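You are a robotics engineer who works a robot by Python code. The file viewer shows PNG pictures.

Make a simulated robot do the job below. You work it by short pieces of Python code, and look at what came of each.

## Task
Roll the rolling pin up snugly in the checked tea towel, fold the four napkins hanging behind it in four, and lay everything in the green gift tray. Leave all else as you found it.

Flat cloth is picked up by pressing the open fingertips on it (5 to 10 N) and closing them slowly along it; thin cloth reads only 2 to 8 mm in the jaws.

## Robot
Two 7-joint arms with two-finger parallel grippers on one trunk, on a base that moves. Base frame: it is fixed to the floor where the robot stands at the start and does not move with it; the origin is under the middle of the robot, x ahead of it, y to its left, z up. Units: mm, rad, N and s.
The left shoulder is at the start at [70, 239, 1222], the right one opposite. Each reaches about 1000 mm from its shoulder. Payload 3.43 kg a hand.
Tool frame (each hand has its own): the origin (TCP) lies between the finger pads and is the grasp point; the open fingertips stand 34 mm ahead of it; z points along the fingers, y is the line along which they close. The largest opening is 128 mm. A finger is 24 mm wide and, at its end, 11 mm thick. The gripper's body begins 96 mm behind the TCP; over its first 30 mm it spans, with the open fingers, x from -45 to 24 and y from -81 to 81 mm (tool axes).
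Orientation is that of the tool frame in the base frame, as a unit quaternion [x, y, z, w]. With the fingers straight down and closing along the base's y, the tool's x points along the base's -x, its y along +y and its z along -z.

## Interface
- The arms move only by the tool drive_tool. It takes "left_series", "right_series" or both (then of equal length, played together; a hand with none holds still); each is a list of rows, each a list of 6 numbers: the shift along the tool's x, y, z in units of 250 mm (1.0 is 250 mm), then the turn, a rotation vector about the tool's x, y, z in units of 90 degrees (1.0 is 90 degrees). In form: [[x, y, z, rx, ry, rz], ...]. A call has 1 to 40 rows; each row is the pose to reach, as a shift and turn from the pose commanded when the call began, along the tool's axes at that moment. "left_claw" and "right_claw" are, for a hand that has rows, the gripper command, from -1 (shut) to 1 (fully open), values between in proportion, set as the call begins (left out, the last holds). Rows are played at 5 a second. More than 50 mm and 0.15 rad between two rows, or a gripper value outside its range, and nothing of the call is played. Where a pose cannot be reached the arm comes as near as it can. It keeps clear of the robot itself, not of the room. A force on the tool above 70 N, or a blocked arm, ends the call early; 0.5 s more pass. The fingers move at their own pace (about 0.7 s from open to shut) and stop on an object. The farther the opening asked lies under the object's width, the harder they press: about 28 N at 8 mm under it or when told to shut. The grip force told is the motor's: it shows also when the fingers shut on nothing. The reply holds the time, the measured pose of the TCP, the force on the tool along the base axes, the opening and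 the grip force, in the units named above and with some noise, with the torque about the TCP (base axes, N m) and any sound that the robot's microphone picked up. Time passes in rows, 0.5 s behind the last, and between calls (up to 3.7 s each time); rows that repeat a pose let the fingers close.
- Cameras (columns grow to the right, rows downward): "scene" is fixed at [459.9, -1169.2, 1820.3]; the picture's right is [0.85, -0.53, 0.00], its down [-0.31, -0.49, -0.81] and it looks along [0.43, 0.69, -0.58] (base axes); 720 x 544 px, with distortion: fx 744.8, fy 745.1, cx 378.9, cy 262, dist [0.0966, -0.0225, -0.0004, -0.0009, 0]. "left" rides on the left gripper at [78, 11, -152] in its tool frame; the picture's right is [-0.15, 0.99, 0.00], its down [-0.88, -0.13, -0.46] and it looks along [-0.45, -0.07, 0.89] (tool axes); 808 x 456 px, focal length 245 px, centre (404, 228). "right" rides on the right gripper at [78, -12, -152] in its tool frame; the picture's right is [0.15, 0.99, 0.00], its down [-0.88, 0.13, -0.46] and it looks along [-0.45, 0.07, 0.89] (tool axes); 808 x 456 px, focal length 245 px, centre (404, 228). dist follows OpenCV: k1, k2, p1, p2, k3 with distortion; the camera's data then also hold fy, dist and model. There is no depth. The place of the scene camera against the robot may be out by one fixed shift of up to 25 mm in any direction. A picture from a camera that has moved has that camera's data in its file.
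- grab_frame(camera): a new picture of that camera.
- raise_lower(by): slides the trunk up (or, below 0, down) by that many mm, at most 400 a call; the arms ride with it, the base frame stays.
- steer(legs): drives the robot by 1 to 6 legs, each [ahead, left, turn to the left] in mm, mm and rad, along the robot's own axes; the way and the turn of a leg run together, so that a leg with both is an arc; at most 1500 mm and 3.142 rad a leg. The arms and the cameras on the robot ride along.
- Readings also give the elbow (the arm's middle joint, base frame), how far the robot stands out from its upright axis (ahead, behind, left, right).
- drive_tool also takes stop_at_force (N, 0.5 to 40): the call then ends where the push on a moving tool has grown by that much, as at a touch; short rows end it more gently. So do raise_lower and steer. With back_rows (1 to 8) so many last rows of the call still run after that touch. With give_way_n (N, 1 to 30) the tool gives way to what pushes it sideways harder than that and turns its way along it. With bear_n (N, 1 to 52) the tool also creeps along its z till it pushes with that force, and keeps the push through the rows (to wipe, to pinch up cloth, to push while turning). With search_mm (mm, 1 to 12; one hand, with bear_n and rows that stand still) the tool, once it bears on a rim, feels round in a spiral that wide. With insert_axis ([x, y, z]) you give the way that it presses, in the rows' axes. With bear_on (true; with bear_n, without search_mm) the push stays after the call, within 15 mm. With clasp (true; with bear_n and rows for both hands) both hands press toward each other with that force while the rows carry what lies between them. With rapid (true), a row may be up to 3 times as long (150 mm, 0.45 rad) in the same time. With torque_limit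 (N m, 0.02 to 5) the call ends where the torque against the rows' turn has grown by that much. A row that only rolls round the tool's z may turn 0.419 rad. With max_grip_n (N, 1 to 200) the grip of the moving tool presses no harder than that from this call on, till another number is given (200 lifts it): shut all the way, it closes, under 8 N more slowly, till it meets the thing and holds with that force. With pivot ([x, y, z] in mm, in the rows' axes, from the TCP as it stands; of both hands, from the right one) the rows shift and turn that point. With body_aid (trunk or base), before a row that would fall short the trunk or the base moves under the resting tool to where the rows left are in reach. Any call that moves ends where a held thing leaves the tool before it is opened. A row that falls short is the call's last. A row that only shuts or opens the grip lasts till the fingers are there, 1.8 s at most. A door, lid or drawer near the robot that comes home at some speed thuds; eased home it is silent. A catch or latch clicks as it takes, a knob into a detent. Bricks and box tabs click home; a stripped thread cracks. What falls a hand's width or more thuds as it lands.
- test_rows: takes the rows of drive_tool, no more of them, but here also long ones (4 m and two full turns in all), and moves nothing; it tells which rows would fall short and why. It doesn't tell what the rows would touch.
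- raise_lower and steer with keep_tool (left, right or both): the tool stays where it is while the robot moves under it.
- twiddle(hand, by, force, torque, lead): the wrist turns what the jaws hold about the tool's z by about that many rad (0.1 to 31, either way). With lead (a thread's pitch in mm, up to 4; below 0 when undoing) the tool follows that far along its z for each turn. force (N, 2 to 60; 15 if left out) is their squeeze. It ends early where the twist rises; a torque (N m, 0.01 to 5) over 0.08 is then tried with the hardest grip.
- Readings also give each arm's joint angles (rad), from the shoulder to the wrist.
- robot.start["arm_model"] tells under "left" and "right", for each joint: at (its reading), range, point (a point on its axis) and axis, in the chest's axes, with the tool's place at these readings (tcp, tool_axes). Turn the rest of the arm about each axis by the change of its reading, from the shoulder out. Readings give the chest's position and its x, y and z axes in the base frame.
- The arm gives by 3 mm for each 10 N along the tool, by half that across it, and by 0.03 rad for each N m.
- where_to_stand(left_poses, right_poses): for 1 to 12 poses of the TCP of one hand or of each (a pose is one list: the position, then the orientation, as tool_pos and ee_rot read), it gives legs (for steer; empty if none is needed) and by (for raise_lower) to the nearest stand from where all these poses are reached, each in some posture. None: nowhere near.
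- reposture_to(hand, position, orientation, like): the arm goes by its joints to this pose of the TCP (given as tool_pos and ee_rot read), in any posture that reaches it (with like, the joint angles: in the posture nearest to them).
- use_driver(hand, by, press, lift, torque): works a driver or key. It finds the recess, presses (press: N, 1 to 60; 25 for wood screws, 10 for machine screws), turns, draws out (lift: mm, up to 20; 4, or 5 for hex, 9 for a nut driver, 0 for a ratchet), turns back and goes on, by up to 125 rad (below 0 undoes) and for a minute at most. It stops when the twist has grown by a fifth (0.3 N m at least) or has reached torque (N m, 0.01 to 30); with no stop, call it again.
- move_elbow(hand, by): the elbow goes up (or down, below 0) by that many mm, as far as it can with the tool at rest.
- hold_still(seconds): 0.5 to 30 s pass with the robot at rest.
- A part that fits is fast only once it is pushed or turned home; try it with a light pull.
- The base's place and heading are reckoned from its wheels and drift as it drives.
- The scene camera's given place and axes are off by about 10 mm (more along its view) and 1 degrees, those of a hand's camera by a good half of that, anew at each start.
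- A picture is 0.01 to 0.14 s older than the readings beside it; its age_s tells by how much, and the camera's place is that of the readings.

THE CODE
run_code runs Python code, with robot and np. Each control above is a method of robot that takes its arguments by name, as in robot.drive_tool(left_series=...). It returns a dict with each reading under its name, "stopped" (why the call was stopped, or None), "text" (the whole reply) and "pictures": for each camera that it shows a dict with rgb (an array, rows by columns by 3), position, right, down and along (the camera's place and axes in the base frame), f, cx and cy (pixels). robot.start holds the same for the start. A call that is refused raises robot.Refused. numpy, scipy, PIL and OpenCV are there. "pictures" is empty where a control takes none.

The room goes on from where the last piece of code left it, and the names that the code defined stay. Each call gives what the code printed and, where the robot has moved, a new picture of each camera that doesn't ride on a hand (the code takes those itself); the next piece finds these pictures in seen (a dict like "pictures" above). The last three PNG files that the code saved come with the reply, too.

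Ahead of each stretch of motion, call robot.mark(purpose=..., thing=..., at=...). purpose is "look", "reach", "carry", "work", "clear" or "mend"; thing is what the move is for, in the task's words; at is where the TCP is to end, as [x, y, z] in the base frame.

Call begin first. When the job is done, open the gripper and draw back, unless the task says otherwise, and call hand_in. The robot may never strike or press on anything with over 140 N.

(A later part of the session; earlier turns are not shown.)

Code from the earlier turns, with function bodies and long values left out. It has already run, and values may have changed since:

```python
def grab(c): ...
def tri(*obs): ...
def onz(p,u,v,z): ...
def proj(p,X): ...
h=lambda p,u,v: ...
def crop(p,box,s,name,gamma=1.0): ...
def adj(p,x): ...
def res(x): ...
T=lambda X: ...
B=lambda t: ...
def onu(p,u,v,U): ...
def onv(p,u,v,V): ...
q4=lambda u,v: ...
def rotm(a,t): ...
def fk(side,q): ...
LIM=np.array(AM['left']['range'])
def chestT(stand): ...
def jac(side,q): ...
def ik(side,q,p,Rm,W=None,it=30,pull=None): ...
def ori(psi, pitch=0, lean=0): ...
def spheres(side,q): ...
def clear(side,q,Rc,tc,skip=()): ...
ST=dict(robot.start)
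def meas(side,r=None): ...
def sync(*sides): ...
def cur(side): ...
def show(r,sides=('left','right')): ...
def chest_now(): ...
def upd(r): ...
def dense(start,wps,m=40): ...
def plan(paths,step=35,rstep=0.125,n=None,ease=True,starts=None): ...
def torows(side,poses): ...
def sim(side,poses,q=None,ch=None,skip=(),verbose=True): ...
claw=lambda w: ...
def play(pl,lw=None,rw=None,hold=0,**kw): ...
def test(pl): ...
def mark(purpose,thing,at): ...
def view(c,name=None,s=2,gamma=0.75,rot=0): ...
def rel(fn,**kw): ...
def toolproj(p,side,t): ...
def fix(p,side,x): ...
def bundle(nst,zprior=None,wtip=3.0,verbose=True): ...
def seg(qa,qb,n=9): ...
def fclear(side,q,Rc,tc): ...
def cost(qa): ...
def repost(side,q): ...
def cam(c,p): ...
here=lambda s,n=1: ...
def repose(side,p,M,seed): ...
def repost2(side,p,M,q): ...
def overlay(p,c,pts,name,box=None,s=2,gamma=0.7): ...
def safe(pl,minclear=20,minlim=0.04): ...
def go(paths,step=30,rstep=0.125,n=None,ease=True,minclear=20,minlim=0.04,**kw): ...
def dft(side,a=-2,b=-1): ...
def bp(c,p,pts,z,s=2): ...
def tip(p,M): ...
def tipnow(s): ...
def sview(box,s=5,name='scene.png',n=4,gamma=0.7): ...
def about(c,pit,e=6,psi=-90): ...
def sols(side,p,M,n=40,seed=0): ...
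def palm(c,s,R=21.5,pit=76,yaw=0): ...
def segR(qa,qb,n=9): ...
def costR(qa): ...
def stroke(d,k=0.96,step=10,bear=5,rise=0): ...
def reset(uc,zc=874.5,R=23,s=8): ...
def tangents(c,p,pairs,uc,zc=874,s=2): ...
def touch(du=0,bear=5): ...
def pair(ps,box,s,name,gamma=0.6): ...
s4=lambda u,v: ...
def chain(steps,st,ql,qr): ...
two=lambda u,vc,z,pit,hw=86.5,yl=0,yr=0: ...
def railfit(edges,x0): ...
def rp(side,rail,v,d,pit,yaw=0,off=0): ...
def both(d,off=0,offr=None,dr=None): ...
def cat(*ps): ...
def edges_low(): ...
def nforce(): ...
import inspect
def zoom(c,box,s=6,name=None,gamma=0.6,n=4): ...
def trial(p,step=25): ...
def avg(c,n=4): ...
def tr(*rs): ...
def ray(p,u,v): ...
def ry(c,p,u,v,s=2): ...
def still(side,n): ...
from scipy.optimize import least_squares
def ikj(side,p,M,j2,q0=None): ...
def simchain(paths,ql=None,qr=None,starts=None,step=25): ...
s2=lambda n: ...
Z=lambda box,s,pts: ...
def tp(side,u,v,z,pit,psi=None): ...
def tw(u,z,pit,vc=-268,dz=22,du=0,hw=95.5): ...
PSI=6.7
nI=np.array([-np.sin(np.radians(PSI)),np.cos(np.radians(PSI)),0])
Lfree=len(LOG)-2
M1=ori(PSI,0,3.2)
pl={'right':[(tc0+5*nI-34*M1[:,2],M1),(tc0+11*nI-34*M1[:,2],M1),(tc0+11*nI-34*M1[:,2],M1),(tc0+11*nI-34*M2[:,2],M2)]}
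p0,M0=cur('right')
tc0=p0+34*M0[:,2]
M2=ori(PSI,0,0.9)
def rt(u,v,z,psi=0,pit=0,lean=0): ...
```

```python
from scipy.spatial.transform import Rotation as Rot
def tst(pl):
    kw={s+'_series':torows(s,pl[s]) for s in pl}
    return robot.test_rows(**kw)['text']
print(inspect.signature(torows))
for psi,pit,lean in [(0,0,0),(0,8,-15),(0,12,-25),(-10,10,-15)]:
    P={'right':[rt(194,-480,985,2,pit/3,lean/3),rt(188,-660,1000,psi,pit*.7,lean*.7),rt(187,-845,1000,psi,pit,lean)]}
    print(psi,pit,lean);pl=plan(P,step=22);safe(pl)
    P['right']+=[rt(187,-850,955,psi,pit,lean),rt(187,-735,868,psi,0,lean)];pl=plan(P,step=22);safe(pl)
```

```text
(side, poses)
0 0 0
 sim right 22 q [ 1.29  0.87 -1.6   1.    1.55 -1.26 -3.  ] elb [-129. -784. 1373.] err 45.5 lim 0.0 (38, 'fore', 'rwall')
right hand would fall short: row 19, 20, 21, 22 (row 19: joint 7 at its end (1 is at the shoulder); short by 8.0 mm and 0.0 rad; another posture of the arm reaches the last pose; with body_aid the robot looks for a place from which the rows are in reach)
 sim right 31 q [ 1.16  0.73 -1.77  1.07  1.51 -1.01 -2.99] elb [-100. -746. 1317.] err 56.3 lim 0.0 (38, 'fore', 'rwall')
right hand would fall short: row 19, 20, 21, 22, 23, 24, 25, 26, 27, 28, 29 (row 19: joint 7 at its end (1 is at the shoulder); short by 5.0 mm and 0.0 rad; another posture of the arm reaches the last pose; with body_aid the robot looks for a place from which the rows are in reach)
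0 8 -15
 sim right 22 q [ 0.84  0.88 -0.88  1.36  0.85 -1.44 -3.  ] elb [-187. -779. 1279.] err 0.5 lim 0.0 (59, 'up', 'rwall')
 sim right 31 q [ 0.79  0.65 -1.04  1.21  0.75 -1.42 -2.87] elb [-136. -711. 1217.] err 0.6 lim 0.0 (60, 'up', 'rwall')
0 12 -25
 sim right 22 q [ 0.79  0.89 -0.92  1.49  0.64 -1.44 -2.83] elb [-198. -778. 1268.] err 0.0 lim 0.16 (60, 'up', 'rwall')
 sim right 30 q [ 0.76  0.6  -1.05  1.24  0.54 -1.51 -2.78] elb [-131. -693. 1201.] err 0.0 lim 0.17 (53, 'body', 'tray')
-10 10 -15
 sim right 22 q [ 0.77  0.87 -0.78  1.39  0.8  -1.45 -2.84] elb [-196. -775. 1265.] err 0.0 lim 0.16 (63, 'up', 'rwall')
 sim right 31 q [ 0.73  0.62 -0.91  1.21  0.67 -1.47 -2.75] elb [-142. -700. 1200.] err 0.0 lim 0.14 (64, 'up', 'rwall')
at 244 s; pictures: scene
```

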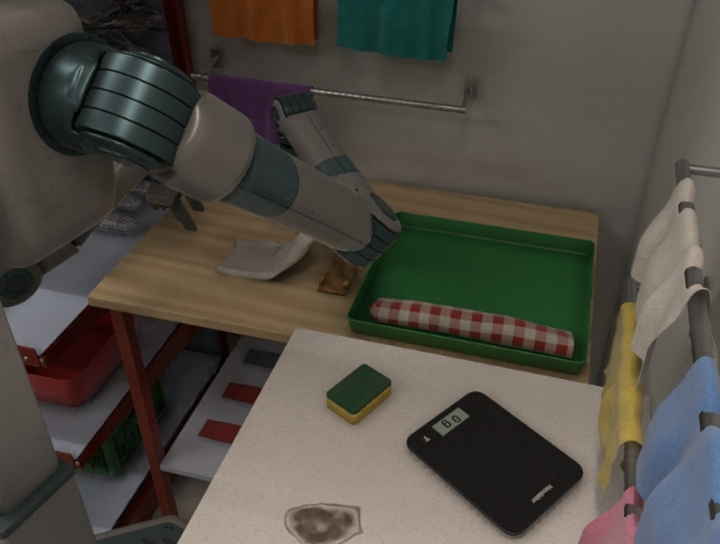

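```python
P={'right':[rt(194,-480,988,2,3,-10),rt(188,-660,1003,0,8,-26)]}
r=go(P,step=24)
pr=view('right')
P={'right':[rt(187,-845,1000,0,10,-32)]};safe(plan(P,step=22))
```

```text
sim right 12 q [ 0.83  0.67 -1.04  1.72  0.57 -1.81 -2.54] elb [-133. -720. 1232.] err 0.0 lim 0.13 (118, 'up', 'rwall')
t 246.6 stopped: None {}
  right p [ 183.3 -646.5 1030.4] z [ 0.12 -0.44 -0.89] F [0.5 0.2 0.1] w 2.8 g 24.6 elb [-125. -734. 1259.] q [ 0.92  0.71 -1.19  1.73  0.65 -1.76 -2.45] (104, 'up', 'rwall')
 sim right 10 q [ 0.92  0.89 -1.18  1.49  0.6  -1.47 -2.68] elb [-175. -780. 1291.] err 0.0 lim 0.27 (58, 'up', 'rwall')
at 247 s; pictures: scene, right.png
```

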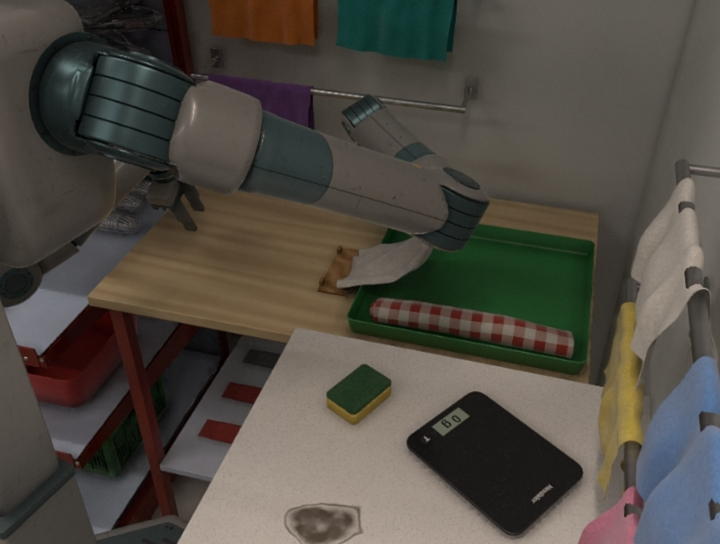

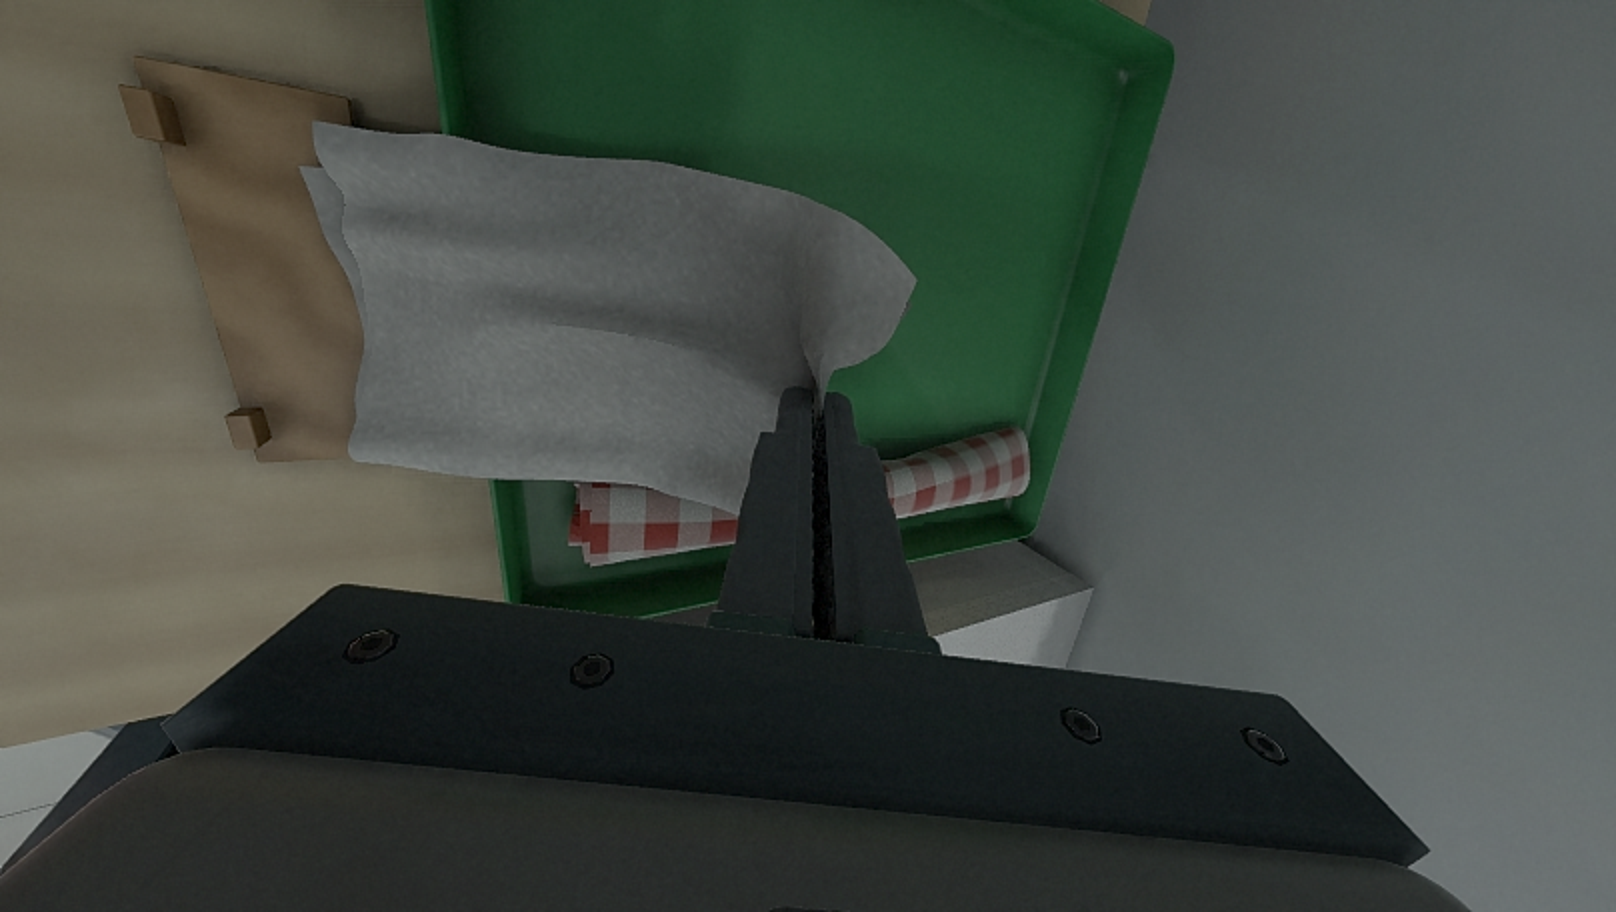

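```python
print(bp('right',pr,[(350,458),(313,121),(300,167),(500,479),(450,135)],885))
print(bp('right',pr,[(135,58),(257,460)],855))
P={'right':[rt(192,-770,1000,0,9,-30),rt(193,-862,985,0,10,-33)]}
r=go(P,step=20)
pr=view('right')
```

```text
[[ 141.8 -487.4  885. ]
 [ 275.8 -500.3  885. ]
 [ 259.6 -493.5  885. ]
 [ 125.4 -544.   885. ]
 [ 279.3 -542.7  885. ]]
[[ 290.1 -446.2  855. ]
 [ 133.  -444.8  855. ]]
 sim right 11 q [ 0.92  0.87 -1.2   1.41  0.58 -1.42 -2.7 ] elb [-170. -775. 1286.] err 0.0 lim 0.27 (63, 'up', 'rwall')
t 250.1 stopped: None {}
  right p [ 186.7 -843.9 1010.7] z [ 0.14 -0.54 -0.83] F [ 0.8 -0.6 -0.3] w 2.8 g 24.5 elb [-172. -778. 1288.] q [ 0.92  0.88 -1.2   1.43  0.58 -1.42 -2.69] (59, 'up', 'rwall')
at 250 s; pictures: scene, right.png
```

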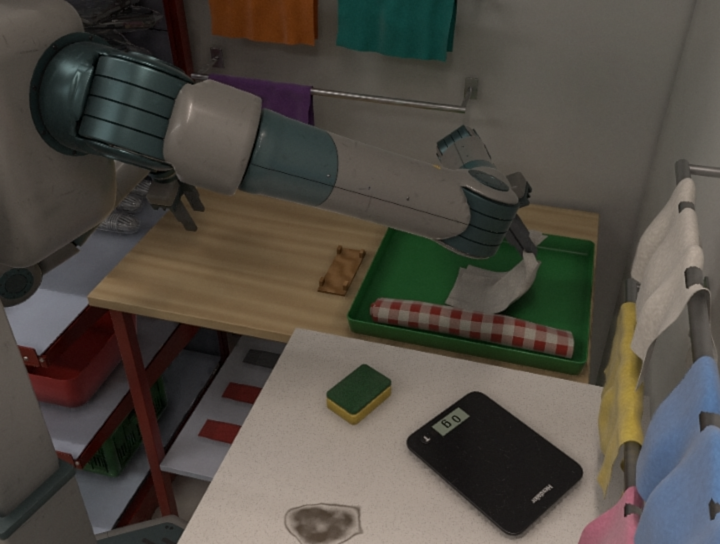

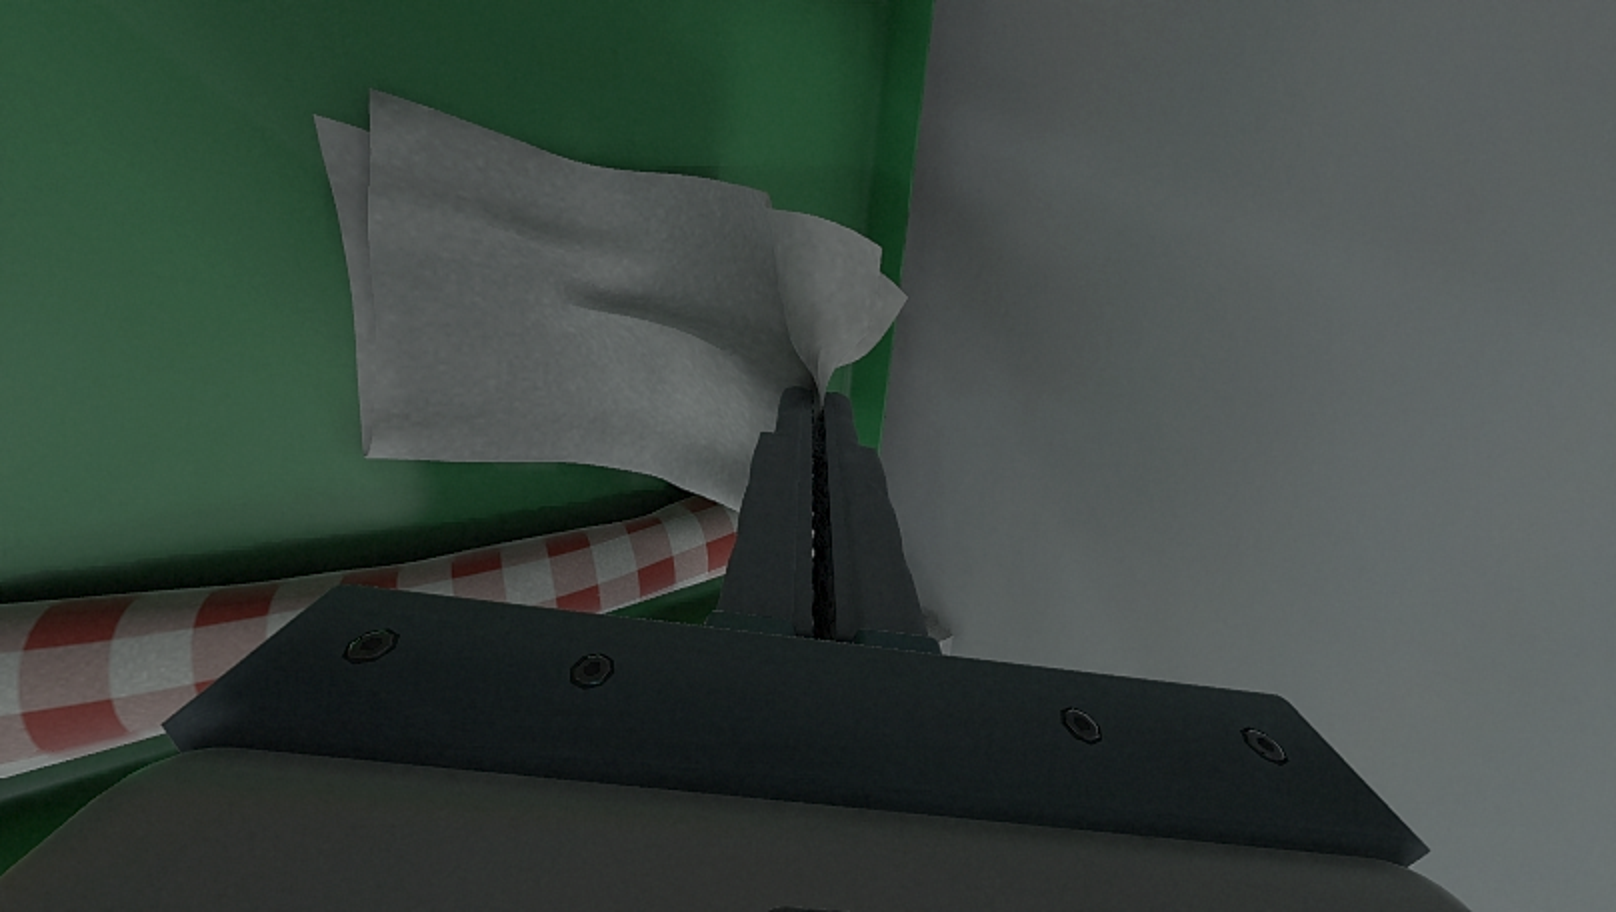

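```python
print(bp('right',pr,[(314,114),(370,89),(365,456),(600,165),(600,465),(650,475)],858))
print(bp('right',pr,[(365,456),(600,465)],865))
sview((420,200,600,340),6)
```

```text
[[ 289.1 -718.7  858. ]
 [ 300.8 -736.4  858. ]
 [ 157.8 -709.5  858. ]
 [ 288.9 -817.3  858. ]
 [ 138.9 -806.2  858. ]
 [ 128.4 -833.6  858. ]]
[[ 159.9 -710.7  865. ]
 [ 141.5 -804.9  865. ]]
at 250 s; pictures: scene.png
```

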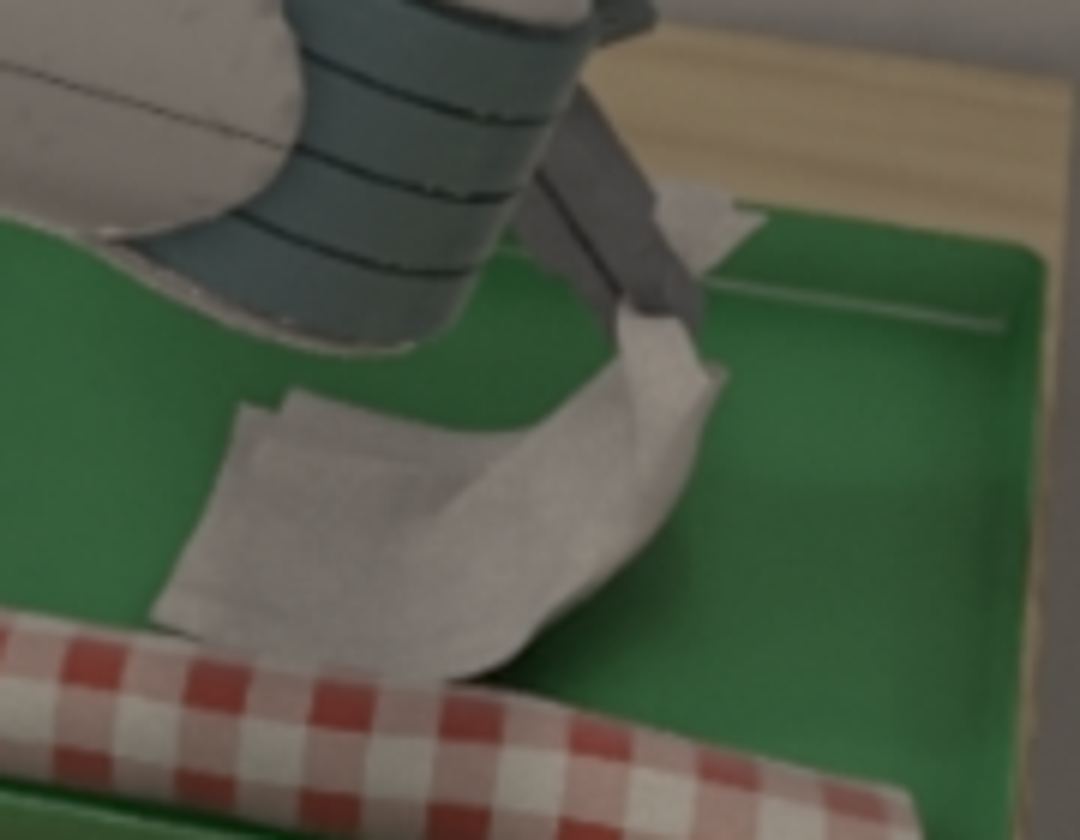

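```python
mark('work','white napkin',[220,-725,895])
P={'right':[rt(199,-853,948,-2,8,-35),rt(211,-803,912,-5,4,-41),rt(223,-748,874,-7,2,-46)]}
r=go(P,step=13)
pr=view('right');sview((400,200,580,340),6)
```

```text
sim right 15 q [ 0.86  0.45 -1.34  1.04  0.32 -1.54 -2.44] elb [ -76. -645. 1205.] err 0.0 lim 0.31 (11, 'body', 'tray')
Traceback (most recent call last):
  File "code134", line 3, in <module>
    r=go(P,step=13)
  File "code31", line 16, in go
    if not safe(pl,minclear,minlim):raise Exception('not safe, nothing moved')
                                    ^^^^^^^^^^^^^^^^^^^^^^^^^^^^^^^^^^^^^^^^^^
Exception: not safe, nothing moved
at 250 s; pictures: scene
```

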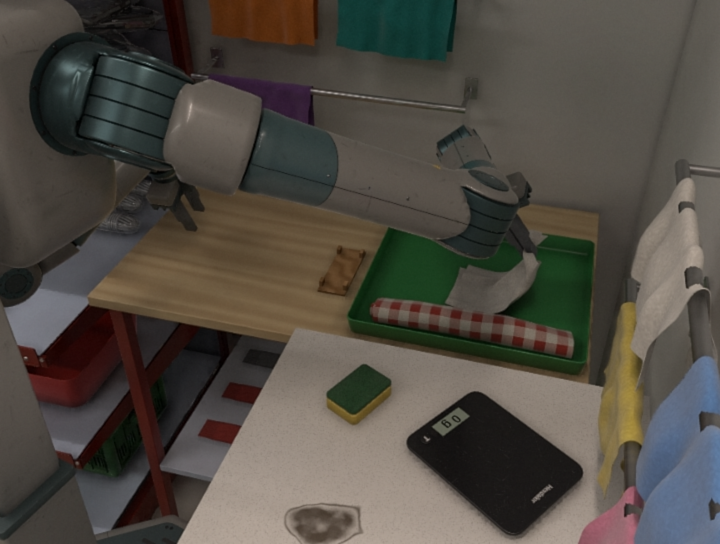

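```python
P={'right':[rt(199,-853,948,-2,8,-34),rt(211,-803,912,-5,4,-37),rt(223,-748,874,-7,2,-40)]}
r=go(P,step=13)
pr=view('right');sview((400,200,580,340),6)
```

```text
sim right 15 q [ 0.87  0.49 -1.31  1.08  0.4  -1.5  -2.49] elb [ -83. -661. 1213.] err 0.0 lim 0.31 (26, 'body', 'tray')
t 253.6 stopped: None {}
  right p [ 221.1 -726.9  897.6] z [ 0.02 -0.64 -0.76] F [ 1.3 -0.4 -0.7] w 2.8 g 25.1 elb [ -85. -663. 1212.] q [ 0.87  0.5  -1.31  1.1   0.4  -1.52 -2.48] (27, 'body', 'tray')
at 254 s; pictures: scene, right.png, scene.png
```

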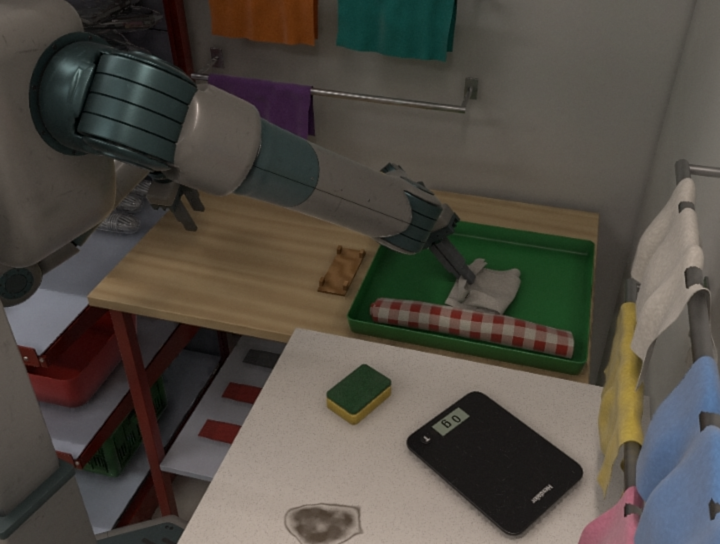

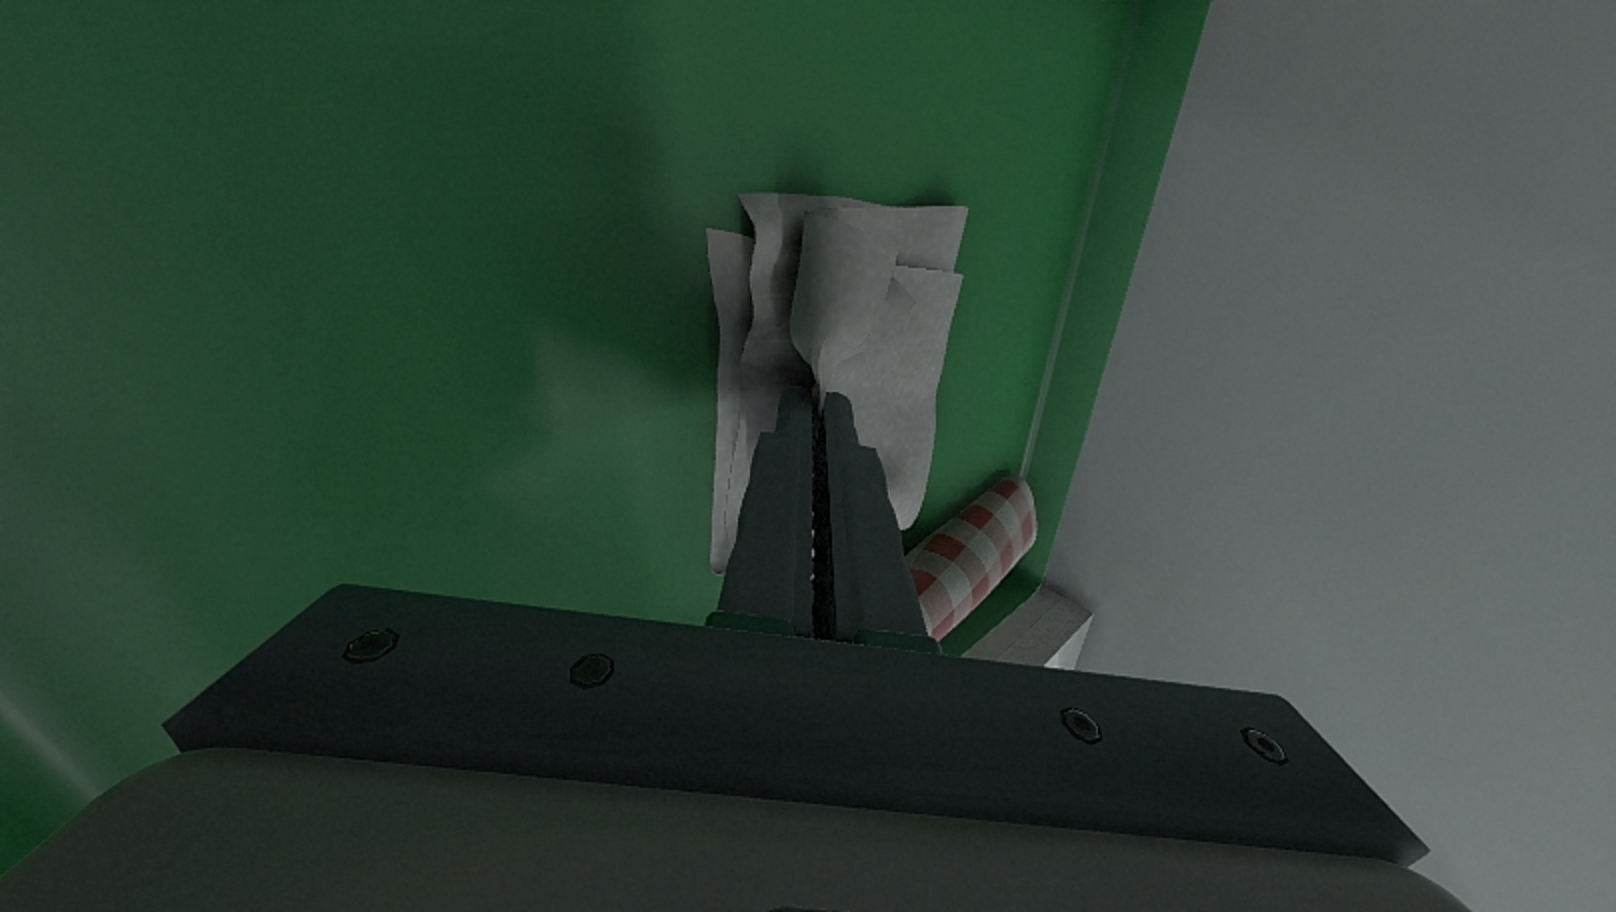

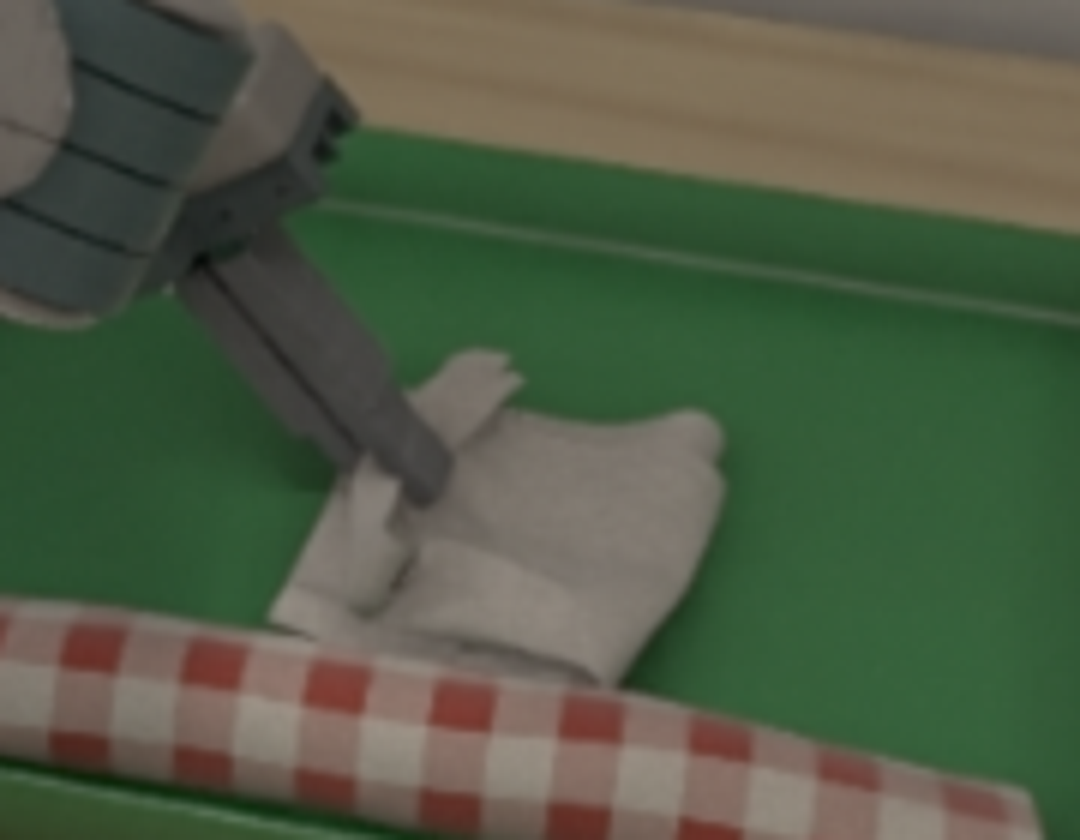

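```python
mark('clear','white napkin',[225,-660,950])
r=play(still('right',2),rw=26,max_grip_n=200)
P={'right':[rt(225,-728,880,-7,2,-40),rt(227,-700,890,-7,2,-38),rt(229,-672,930,-7,2,-28)]}
r=go(P,step=10,minclear=15)
pr=view('right');sview((400,200,580,340),6)
```

```text
t 254.7 stopped: None {}
  right p [ 221.  -726.5  898.3] z [ 0.02 -0.64 -0.76] F [ 1.2 -0.5  1.5] w 25.4 g 0.0 elb [ -85. -663. 1212.] q [ 0.87  0.5  -1.31  1.11  0.4  -1.52 -2.48] (27, 'body', 'tray')
 sim right 11 q [ 0.9   0.54 -1.2   1.33  0.58 -1.65 -2.5 ] elb [ -84. -678. 1231.] err 0.0 lim 0.36 (27, 'body', 'tray')
t 257.3 stopped: None {}
  right p [ 227.5 -656.9  957.4] z [ 0.03 -0.47 -0.88] F [ 1.2 -0.5 -0.3] w 25.7 g 0.1 elb [ -85. -680. 1230.] q [ 0.9   0.54 -1.2   1.35  0.58 -1.66 -2.49] (109, 'body', 'tray')
at 257 s; pictures: scene, right.png, scene.png
```

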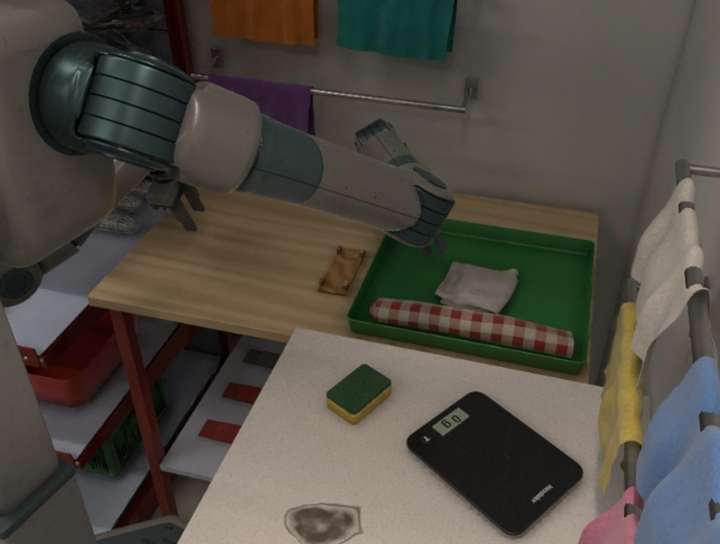

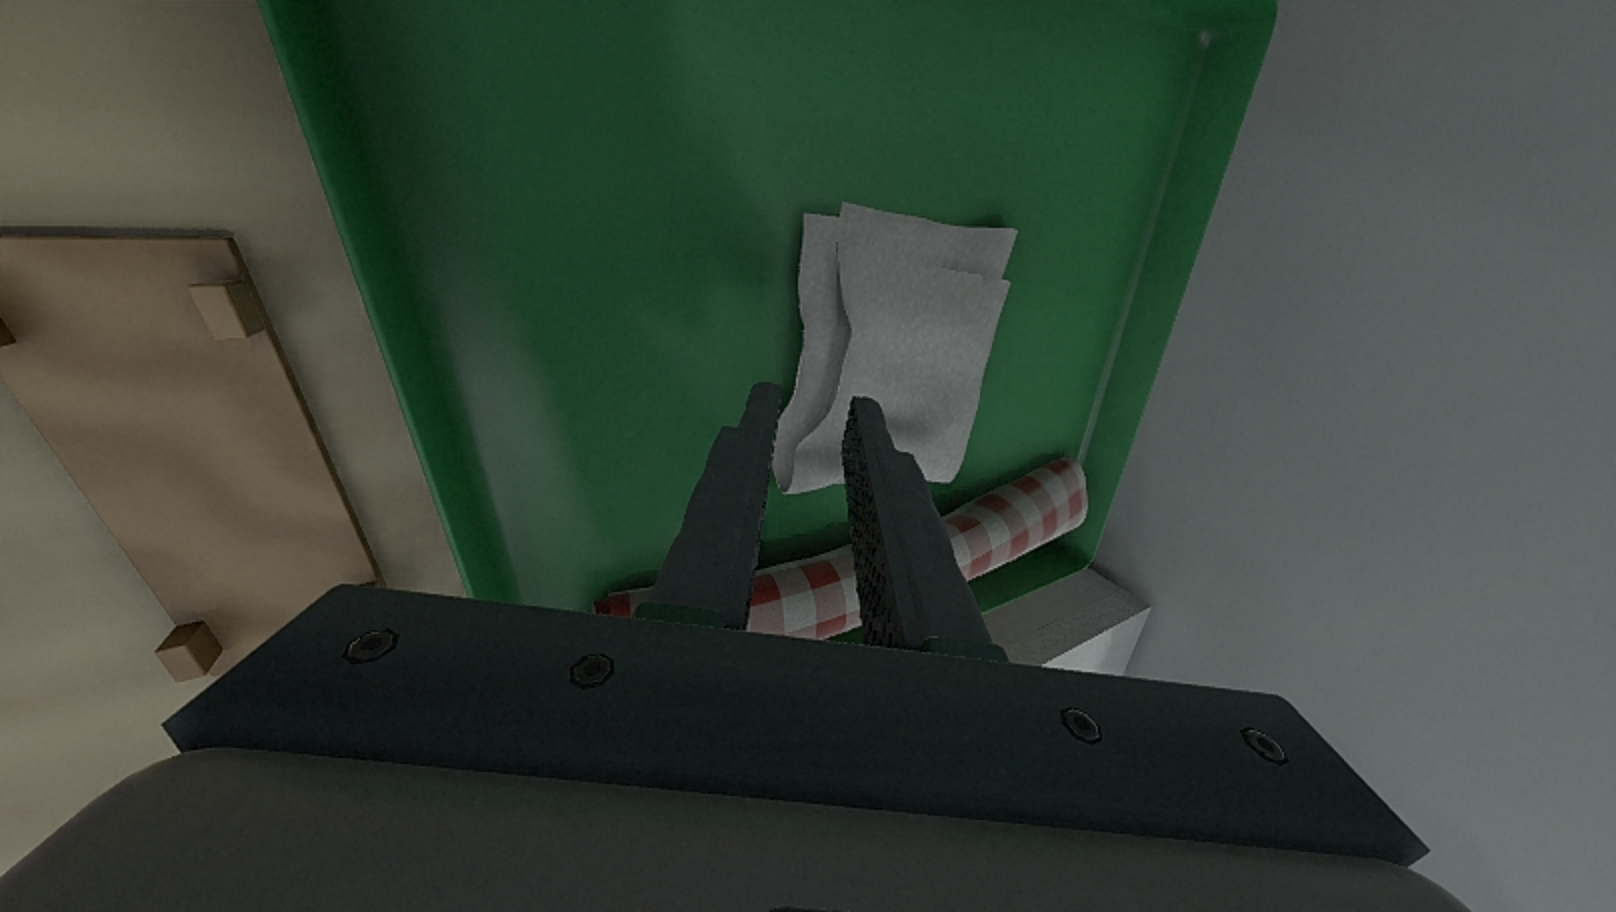

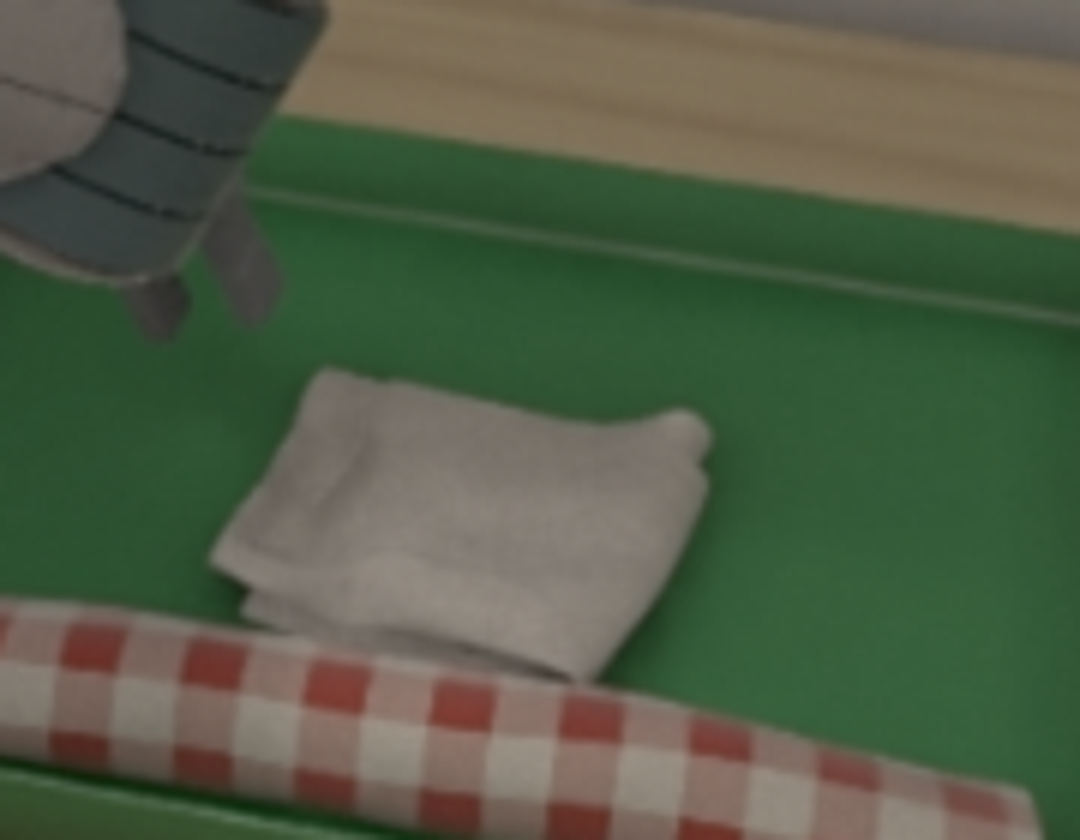

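```python
pr=zoom('right',(740,170,1060,520),6,gamma=0.9,n=8);ps=avg('scene',8)
S=lambda box,s,x,y:(box[0]+x/s-0.5,box[1]+y/s-0.5)
bx=(400,200)
for nm,a,b in [('far left top',(804,213),(328,368)),('near left top',(786,492),(210,560)),('far right inner',(1017,229),(700,415)),('near right',(950,482),(585,682))]:
    print(nm,tr(ry('right',pr,*a),ry('scene',ps,*S(bx,6,*b),1)))
print(bp('right',pr,[(804,213),(843,202),(1017,229),(1009,281),(950,482),(786,492),(850,330),(803,335)],866))
```

```text
far left top (array([ 301.5, -703. ,  859.2]), [0.2, 0.2])
near left top (array([ 163.8, -687. ,  872.4]), [0.4, 0.4])
far right inner (array([ 296.6, -836.6,  867.3]), [0.6, 0.6])
near right (array([ 137.6, -816.6,  867.8]), [1.4, 1.4])
[[ 301.5 -699.8  866. ]
 [ 306.5 -720.   866. ]
 [ 296.3 -837.2  866. ]
 [ 268.  -838.5  866. ]
 [ 136.1 -816.8  866. ]
 [ 159.8 -690.5  866. ]
 [ 247.5 -727.6  866. ]
 [ 247.1 -700.1  866. ]]
at 257 s; pictures: right_z.png
```

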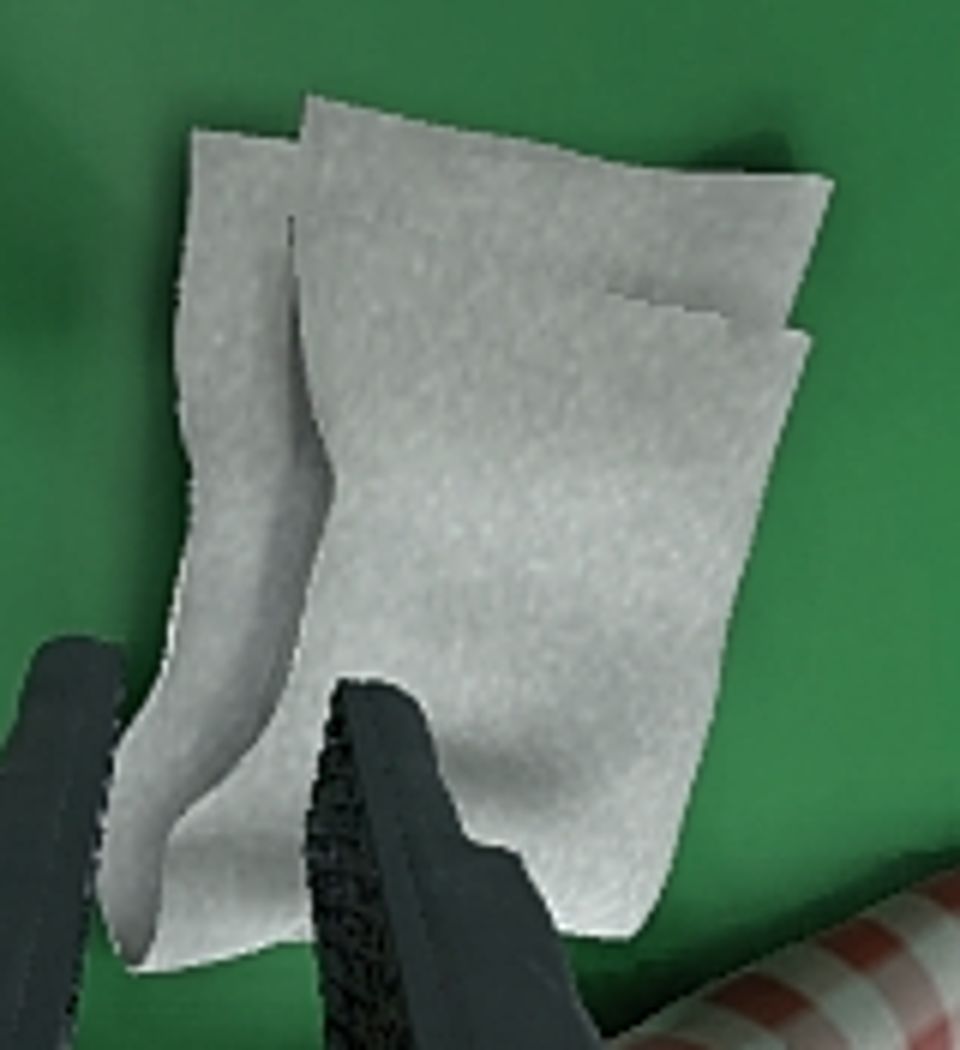

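```python
def bestik(side,p,M,j2s,q0=None,ch=None):
    Rc,tc=chest_now() if ch is None else ch;out=[]
    L=np.array(LIM[side] if isinstance(LIM,dict) else LIM)
    for j2 in j2s:
        q00=np.clip(np.array(ST[side+'_joint angles'] if q0 is None else q0,float),L[:,0]+.02,L[:,1]-.02)
        def f(q):
            o=fk(side,q);return np.r_[Rc@o[0]+tc-p,200*Rot.from_matrix(Rc@o[1]@M.T).as_rotvec(),10*(q[1]-j2)]
        s=least_squares(f,q00,bounds=(L[:,0],L[:,1]));q=s.x;o=fk(side,q)
        out.append((q.round(2).tolist(),(Rc@np.array(o[2][3])+tc).round(0).tolist(),clear(side,q,Rc,tc),round(float(np.linalg.norm(f(q)[:6])),1)))
    return out
for pit in (0,8,15):
  for P in [rt(345,-700,1000,0,pit,-30),rt(345,-845,985,0,pit,-40),rt(350,-725,874,0,pit,-38),rt(345,-580,874,0,pit,-28)]:
    print(pit,P[0].round(0),bestik('right',*P,[0.5]))
```

```text
0 [ 345. -683. 1029.] [([1.26, 0.31, -1.57, 0.75, 0.92, -1.44, -2.8], [24.0, -608.0, 1331.0], (40, 'cam', 'napk'), 0.1)]
0 [ 345. -823. 1011.] [([1.28, 0.2, -2.26, 0.26, 1.45, -1.06, -3.0], [36.0, -572.0, 1320.0], (55, 'cam', 'napk'), 7.4)]
0 [ 350. -704.  901.] [([1.08, 0.06, -1.57, 0.18, 0.75, -1.07, -2.89], [29.0, -500.0, 1255.0], (39, 'body', 'tray'), 20.5)]
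0 [ 345. -564.  904.] [([1.1, -0.04, -1.57, 0.28, 0.9, -1.23, -2.82], [40.0, -459.0, 1264.0], (42, 'cam', 'napk'), 1.8)]
8 [ 341. -683. 1029.] [([1.24, 0.42, -1.57, 0.98, 0.85, -1.4, -2.62], [-1.0, -648.0, 1329.0], (64, 'cam', 'napk'), 0.0)]
8 [ 341. -823. 1011.] [([1.2, 0.38, -1.57, 0.57, 0.73, -1.18, -2.82], [3.0, -632.0, 1311.0], (67, 'cam', 'napk'), 0.1)]
8 [ 346. -704.  901.] [([1.06, 0.08, -1.57, 0.21, 0.71, -1.02, -2.76], [25.0, -506.0, 1250.0], (30, 'body', 'tray'), 3.5)]
8 [ 341. -564.  904.] [([1.07, 0.16, -1.57, 0.71, 0.76, -1.27, -2.53], [18.0, -539.0, 1255.0], (64, 'cam', 'napk'), 0.2)]
15 [ 337. -683. 1028.] [([1.22, 0.49, -1.57, 1.13, 0.76, -1.35, -2.48], [-20.0, -673.0, 1325.0], (85, 'cam', 'napk'), 0.0)]
15 [ 338. -823. 1010.] [([1.18, 0.48, -1.57, 0.78, 0.65, -1.16, -2.64], [-23.0, -668.0, 1310.0], (85, 'cam', 'napk'), 0.0)]
15 [ 343. -704.  900.] [([1.04, 0.24, -1.57, 0.57, 0.58, -1.09, -2.51], [0.0, -571.0, 1245.0], (26, 'body', 'tray'), 0.2)]
15 [ 337. -564.  903.] [([1.05, 0.24, -1.57, 0.9, 0.65, -1.25, -2.36], [1.0, -572.0, 1247.0], (75, 'body', 'tray'), 0.1)]
at 257 s; pictures: none, as the robot has not moved
```

```python
RL=(504.7,1120.5)
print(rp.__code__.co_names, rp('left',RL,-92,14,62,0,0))
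for v in (-92,-105):
  for yaw in (0,8):
    for d in (-70,14):
        P=rp('left',RL,v,d,62,yaw,0)
        print(v,yaw,d,P[0].round(0));[print('   ',x) for x in bestik('left',*P,[-0.1,-0.2,-0.3])]
```

```text
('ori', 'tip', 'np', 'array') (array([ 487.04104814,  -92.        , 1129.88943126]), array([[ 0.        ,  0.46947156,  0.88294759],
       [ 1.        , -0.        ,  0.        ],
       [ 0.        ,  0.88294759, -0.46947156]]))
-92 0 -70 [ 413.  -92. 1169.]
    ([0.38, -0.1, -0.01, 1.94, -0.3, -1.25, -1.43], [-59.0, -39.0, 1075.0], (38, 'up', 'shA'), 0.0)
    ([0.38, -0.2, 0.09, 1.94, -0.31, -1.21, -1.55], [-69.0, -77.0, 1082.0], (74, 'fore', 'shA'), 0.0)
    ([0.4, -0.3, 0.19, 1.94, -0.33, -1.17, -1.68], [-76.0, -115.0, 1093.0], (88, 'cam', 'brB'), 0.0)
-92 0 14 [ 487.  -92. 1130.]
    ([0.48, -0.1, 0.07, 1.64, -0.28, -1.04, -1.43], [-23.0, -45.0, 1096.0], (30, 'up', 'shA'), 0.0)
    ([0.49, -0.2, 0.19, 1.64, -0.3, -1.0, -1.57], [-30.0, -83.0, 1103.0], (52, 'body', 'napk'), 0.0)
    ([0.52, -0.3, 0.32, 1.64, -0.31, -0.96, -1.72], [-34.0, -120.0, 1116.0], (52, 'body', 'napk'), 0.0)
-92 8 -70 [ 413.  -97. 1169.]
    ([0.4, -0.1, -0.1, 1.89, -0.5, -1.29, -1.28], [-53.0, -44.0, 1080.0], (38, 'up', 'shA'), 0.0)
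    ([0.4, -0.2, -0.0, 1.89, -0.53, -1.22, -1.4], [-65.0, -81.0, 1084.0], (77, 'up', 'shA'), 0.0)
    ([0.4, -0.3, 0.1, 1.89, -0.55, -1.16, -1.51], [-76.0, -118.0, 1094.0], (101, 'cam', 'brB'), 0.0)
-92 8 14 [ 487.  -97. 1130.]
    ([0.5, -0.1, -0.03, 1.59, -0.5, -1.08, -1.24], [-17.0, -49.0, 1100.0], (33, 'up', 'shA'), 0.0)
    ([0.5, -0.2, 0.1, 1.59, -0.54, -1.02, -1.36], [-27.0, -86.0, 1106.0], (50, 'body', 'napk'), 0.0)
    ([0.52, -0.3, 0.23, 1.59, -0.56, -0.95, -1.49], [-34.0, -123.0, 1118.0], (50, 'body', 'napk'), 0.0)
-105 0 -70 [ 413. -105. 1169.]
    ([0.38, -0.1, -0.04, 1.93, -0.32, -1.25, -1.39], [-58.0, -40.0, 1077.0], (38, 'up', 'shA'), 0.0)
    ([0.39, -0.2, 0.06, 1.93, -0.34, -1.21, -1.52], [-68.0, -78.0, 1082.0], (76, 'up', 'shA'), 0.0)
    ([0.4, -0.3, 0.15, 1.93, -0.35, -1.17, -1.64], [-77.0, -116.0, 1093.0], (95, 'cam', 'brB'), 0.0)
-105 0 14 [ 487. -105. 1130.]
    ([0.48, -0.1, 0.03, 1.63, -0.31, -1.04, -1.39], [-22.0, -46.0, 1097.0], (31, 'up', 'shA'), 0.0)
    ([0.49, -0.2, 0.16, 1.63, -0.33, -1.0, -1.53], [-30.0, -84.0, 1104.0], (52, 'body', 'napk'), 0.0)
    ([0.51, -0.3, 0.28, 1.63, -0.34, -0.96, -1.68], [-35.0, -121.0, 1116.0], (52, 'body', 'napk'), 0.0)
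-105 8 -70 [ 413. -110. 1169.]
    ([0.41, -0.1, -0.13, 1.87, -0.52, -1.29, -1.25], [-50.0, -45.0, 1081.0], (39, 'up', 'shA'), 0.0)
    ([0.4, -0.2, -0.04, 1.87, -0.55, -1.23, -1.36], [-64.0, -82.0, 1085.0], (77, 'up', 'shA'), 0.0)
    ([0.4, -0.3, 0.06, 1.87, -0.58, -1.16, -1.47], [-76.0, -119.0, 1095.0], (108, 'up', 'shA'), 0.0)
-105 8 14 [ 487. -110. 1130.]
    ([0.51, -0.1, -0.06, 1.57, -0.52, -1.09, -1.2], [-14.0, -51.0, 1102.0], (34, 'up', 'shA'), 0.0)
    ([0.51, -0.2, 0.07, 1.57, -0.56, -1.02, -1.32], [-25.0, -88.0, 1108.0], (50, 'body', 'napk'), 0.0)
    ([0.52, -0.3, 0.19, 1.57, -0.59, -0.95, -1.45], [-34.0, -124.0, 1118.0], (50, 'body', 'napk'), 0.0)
at 257 s; pictures: none, as the robot has not moved
```

```python
NP=dict(rail=RL,vl=-93,vr=-286,pit=62,yl=0,yr=0)
PL=both(-60,0)['left'][0];PR=both(-60,0)['right'][0]
q1,e,c,er=ikj('left',*PL,-0.27);print(q1.round(2),e,c,er)
repose('left',*PL,q1)
Pp={'right':[rt(260,-560,1010,-25,18,-12),rt(360,-380,1110,-72,48,0),PR]}
safe(plan(Pp,step=35))
```

```text
[ 0.4  -0.27  0.17  1.9  -0.32 -1.16 -1.64] [ -70. -104. 1091.] (93, 'cam', 'pile') 0.0
q [ 0.4  -0.27  0.17  1.9  -0.32 -1.16 -1.64] 0 elb [ 259.  131. -367.] [(61, 'fore', 'shA'), (61, 'fore', 'shA'), (65, 'fore', 'shA'), (78, 'fore', 'shA'), (93, 'cam', 'pile')] [array([ 269., -138., 1005.]), array([ 331., -129., 1059.]), array([ 382., -113., 1113.])]
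 sim right 18 q [ 0.68 -0.04 -0.71  1.53 -0.13 -1.14 -0.99] elb [ -51. -450. 1143.] err 0.0 lim 0.35 (121, 'body', 'tray')
at 257 s; pictures: scene
```

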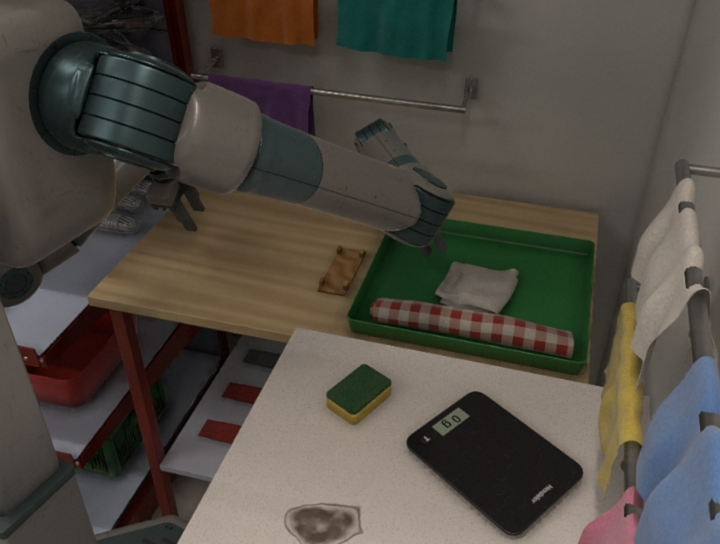

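```python
mark('reach','purple napkin',both(14,0)['left'][0][0])
r=repost2('left',*PL,q1)
r=go(Pp,step=35,rw=40)
pl_=view('left');pr=view('right')
```

```text
Traceback (most recent call last):
  File "code141", line 2, in <module>
    r=repost2('left',*PL,q1)
  File "code29", line 15, in repost2
    r=rel(robot.reposture_to,hand=side,position=[float(v) for v in B(p)],orientation=[float(v) for v in Rot.from_matrix(RT@M).as_quat()],like=[float(v) for v in q]);return r
  File "code14", line 3, in rel
    r=upd(fn(**kw));sync();show(r);print(' base',T(list(r['robot x, y, heading'][:2])+[0]).round(0),round(np.degrees(r['robot x, y, heading'][2]-TH),1),'chest',T(r['chest position']).round(0),r['trunk travel left (down, up)']);return r
          ~~^^^^^^
Refused: it found no way there; nothing moved
at 257 s; pictures: scene
```

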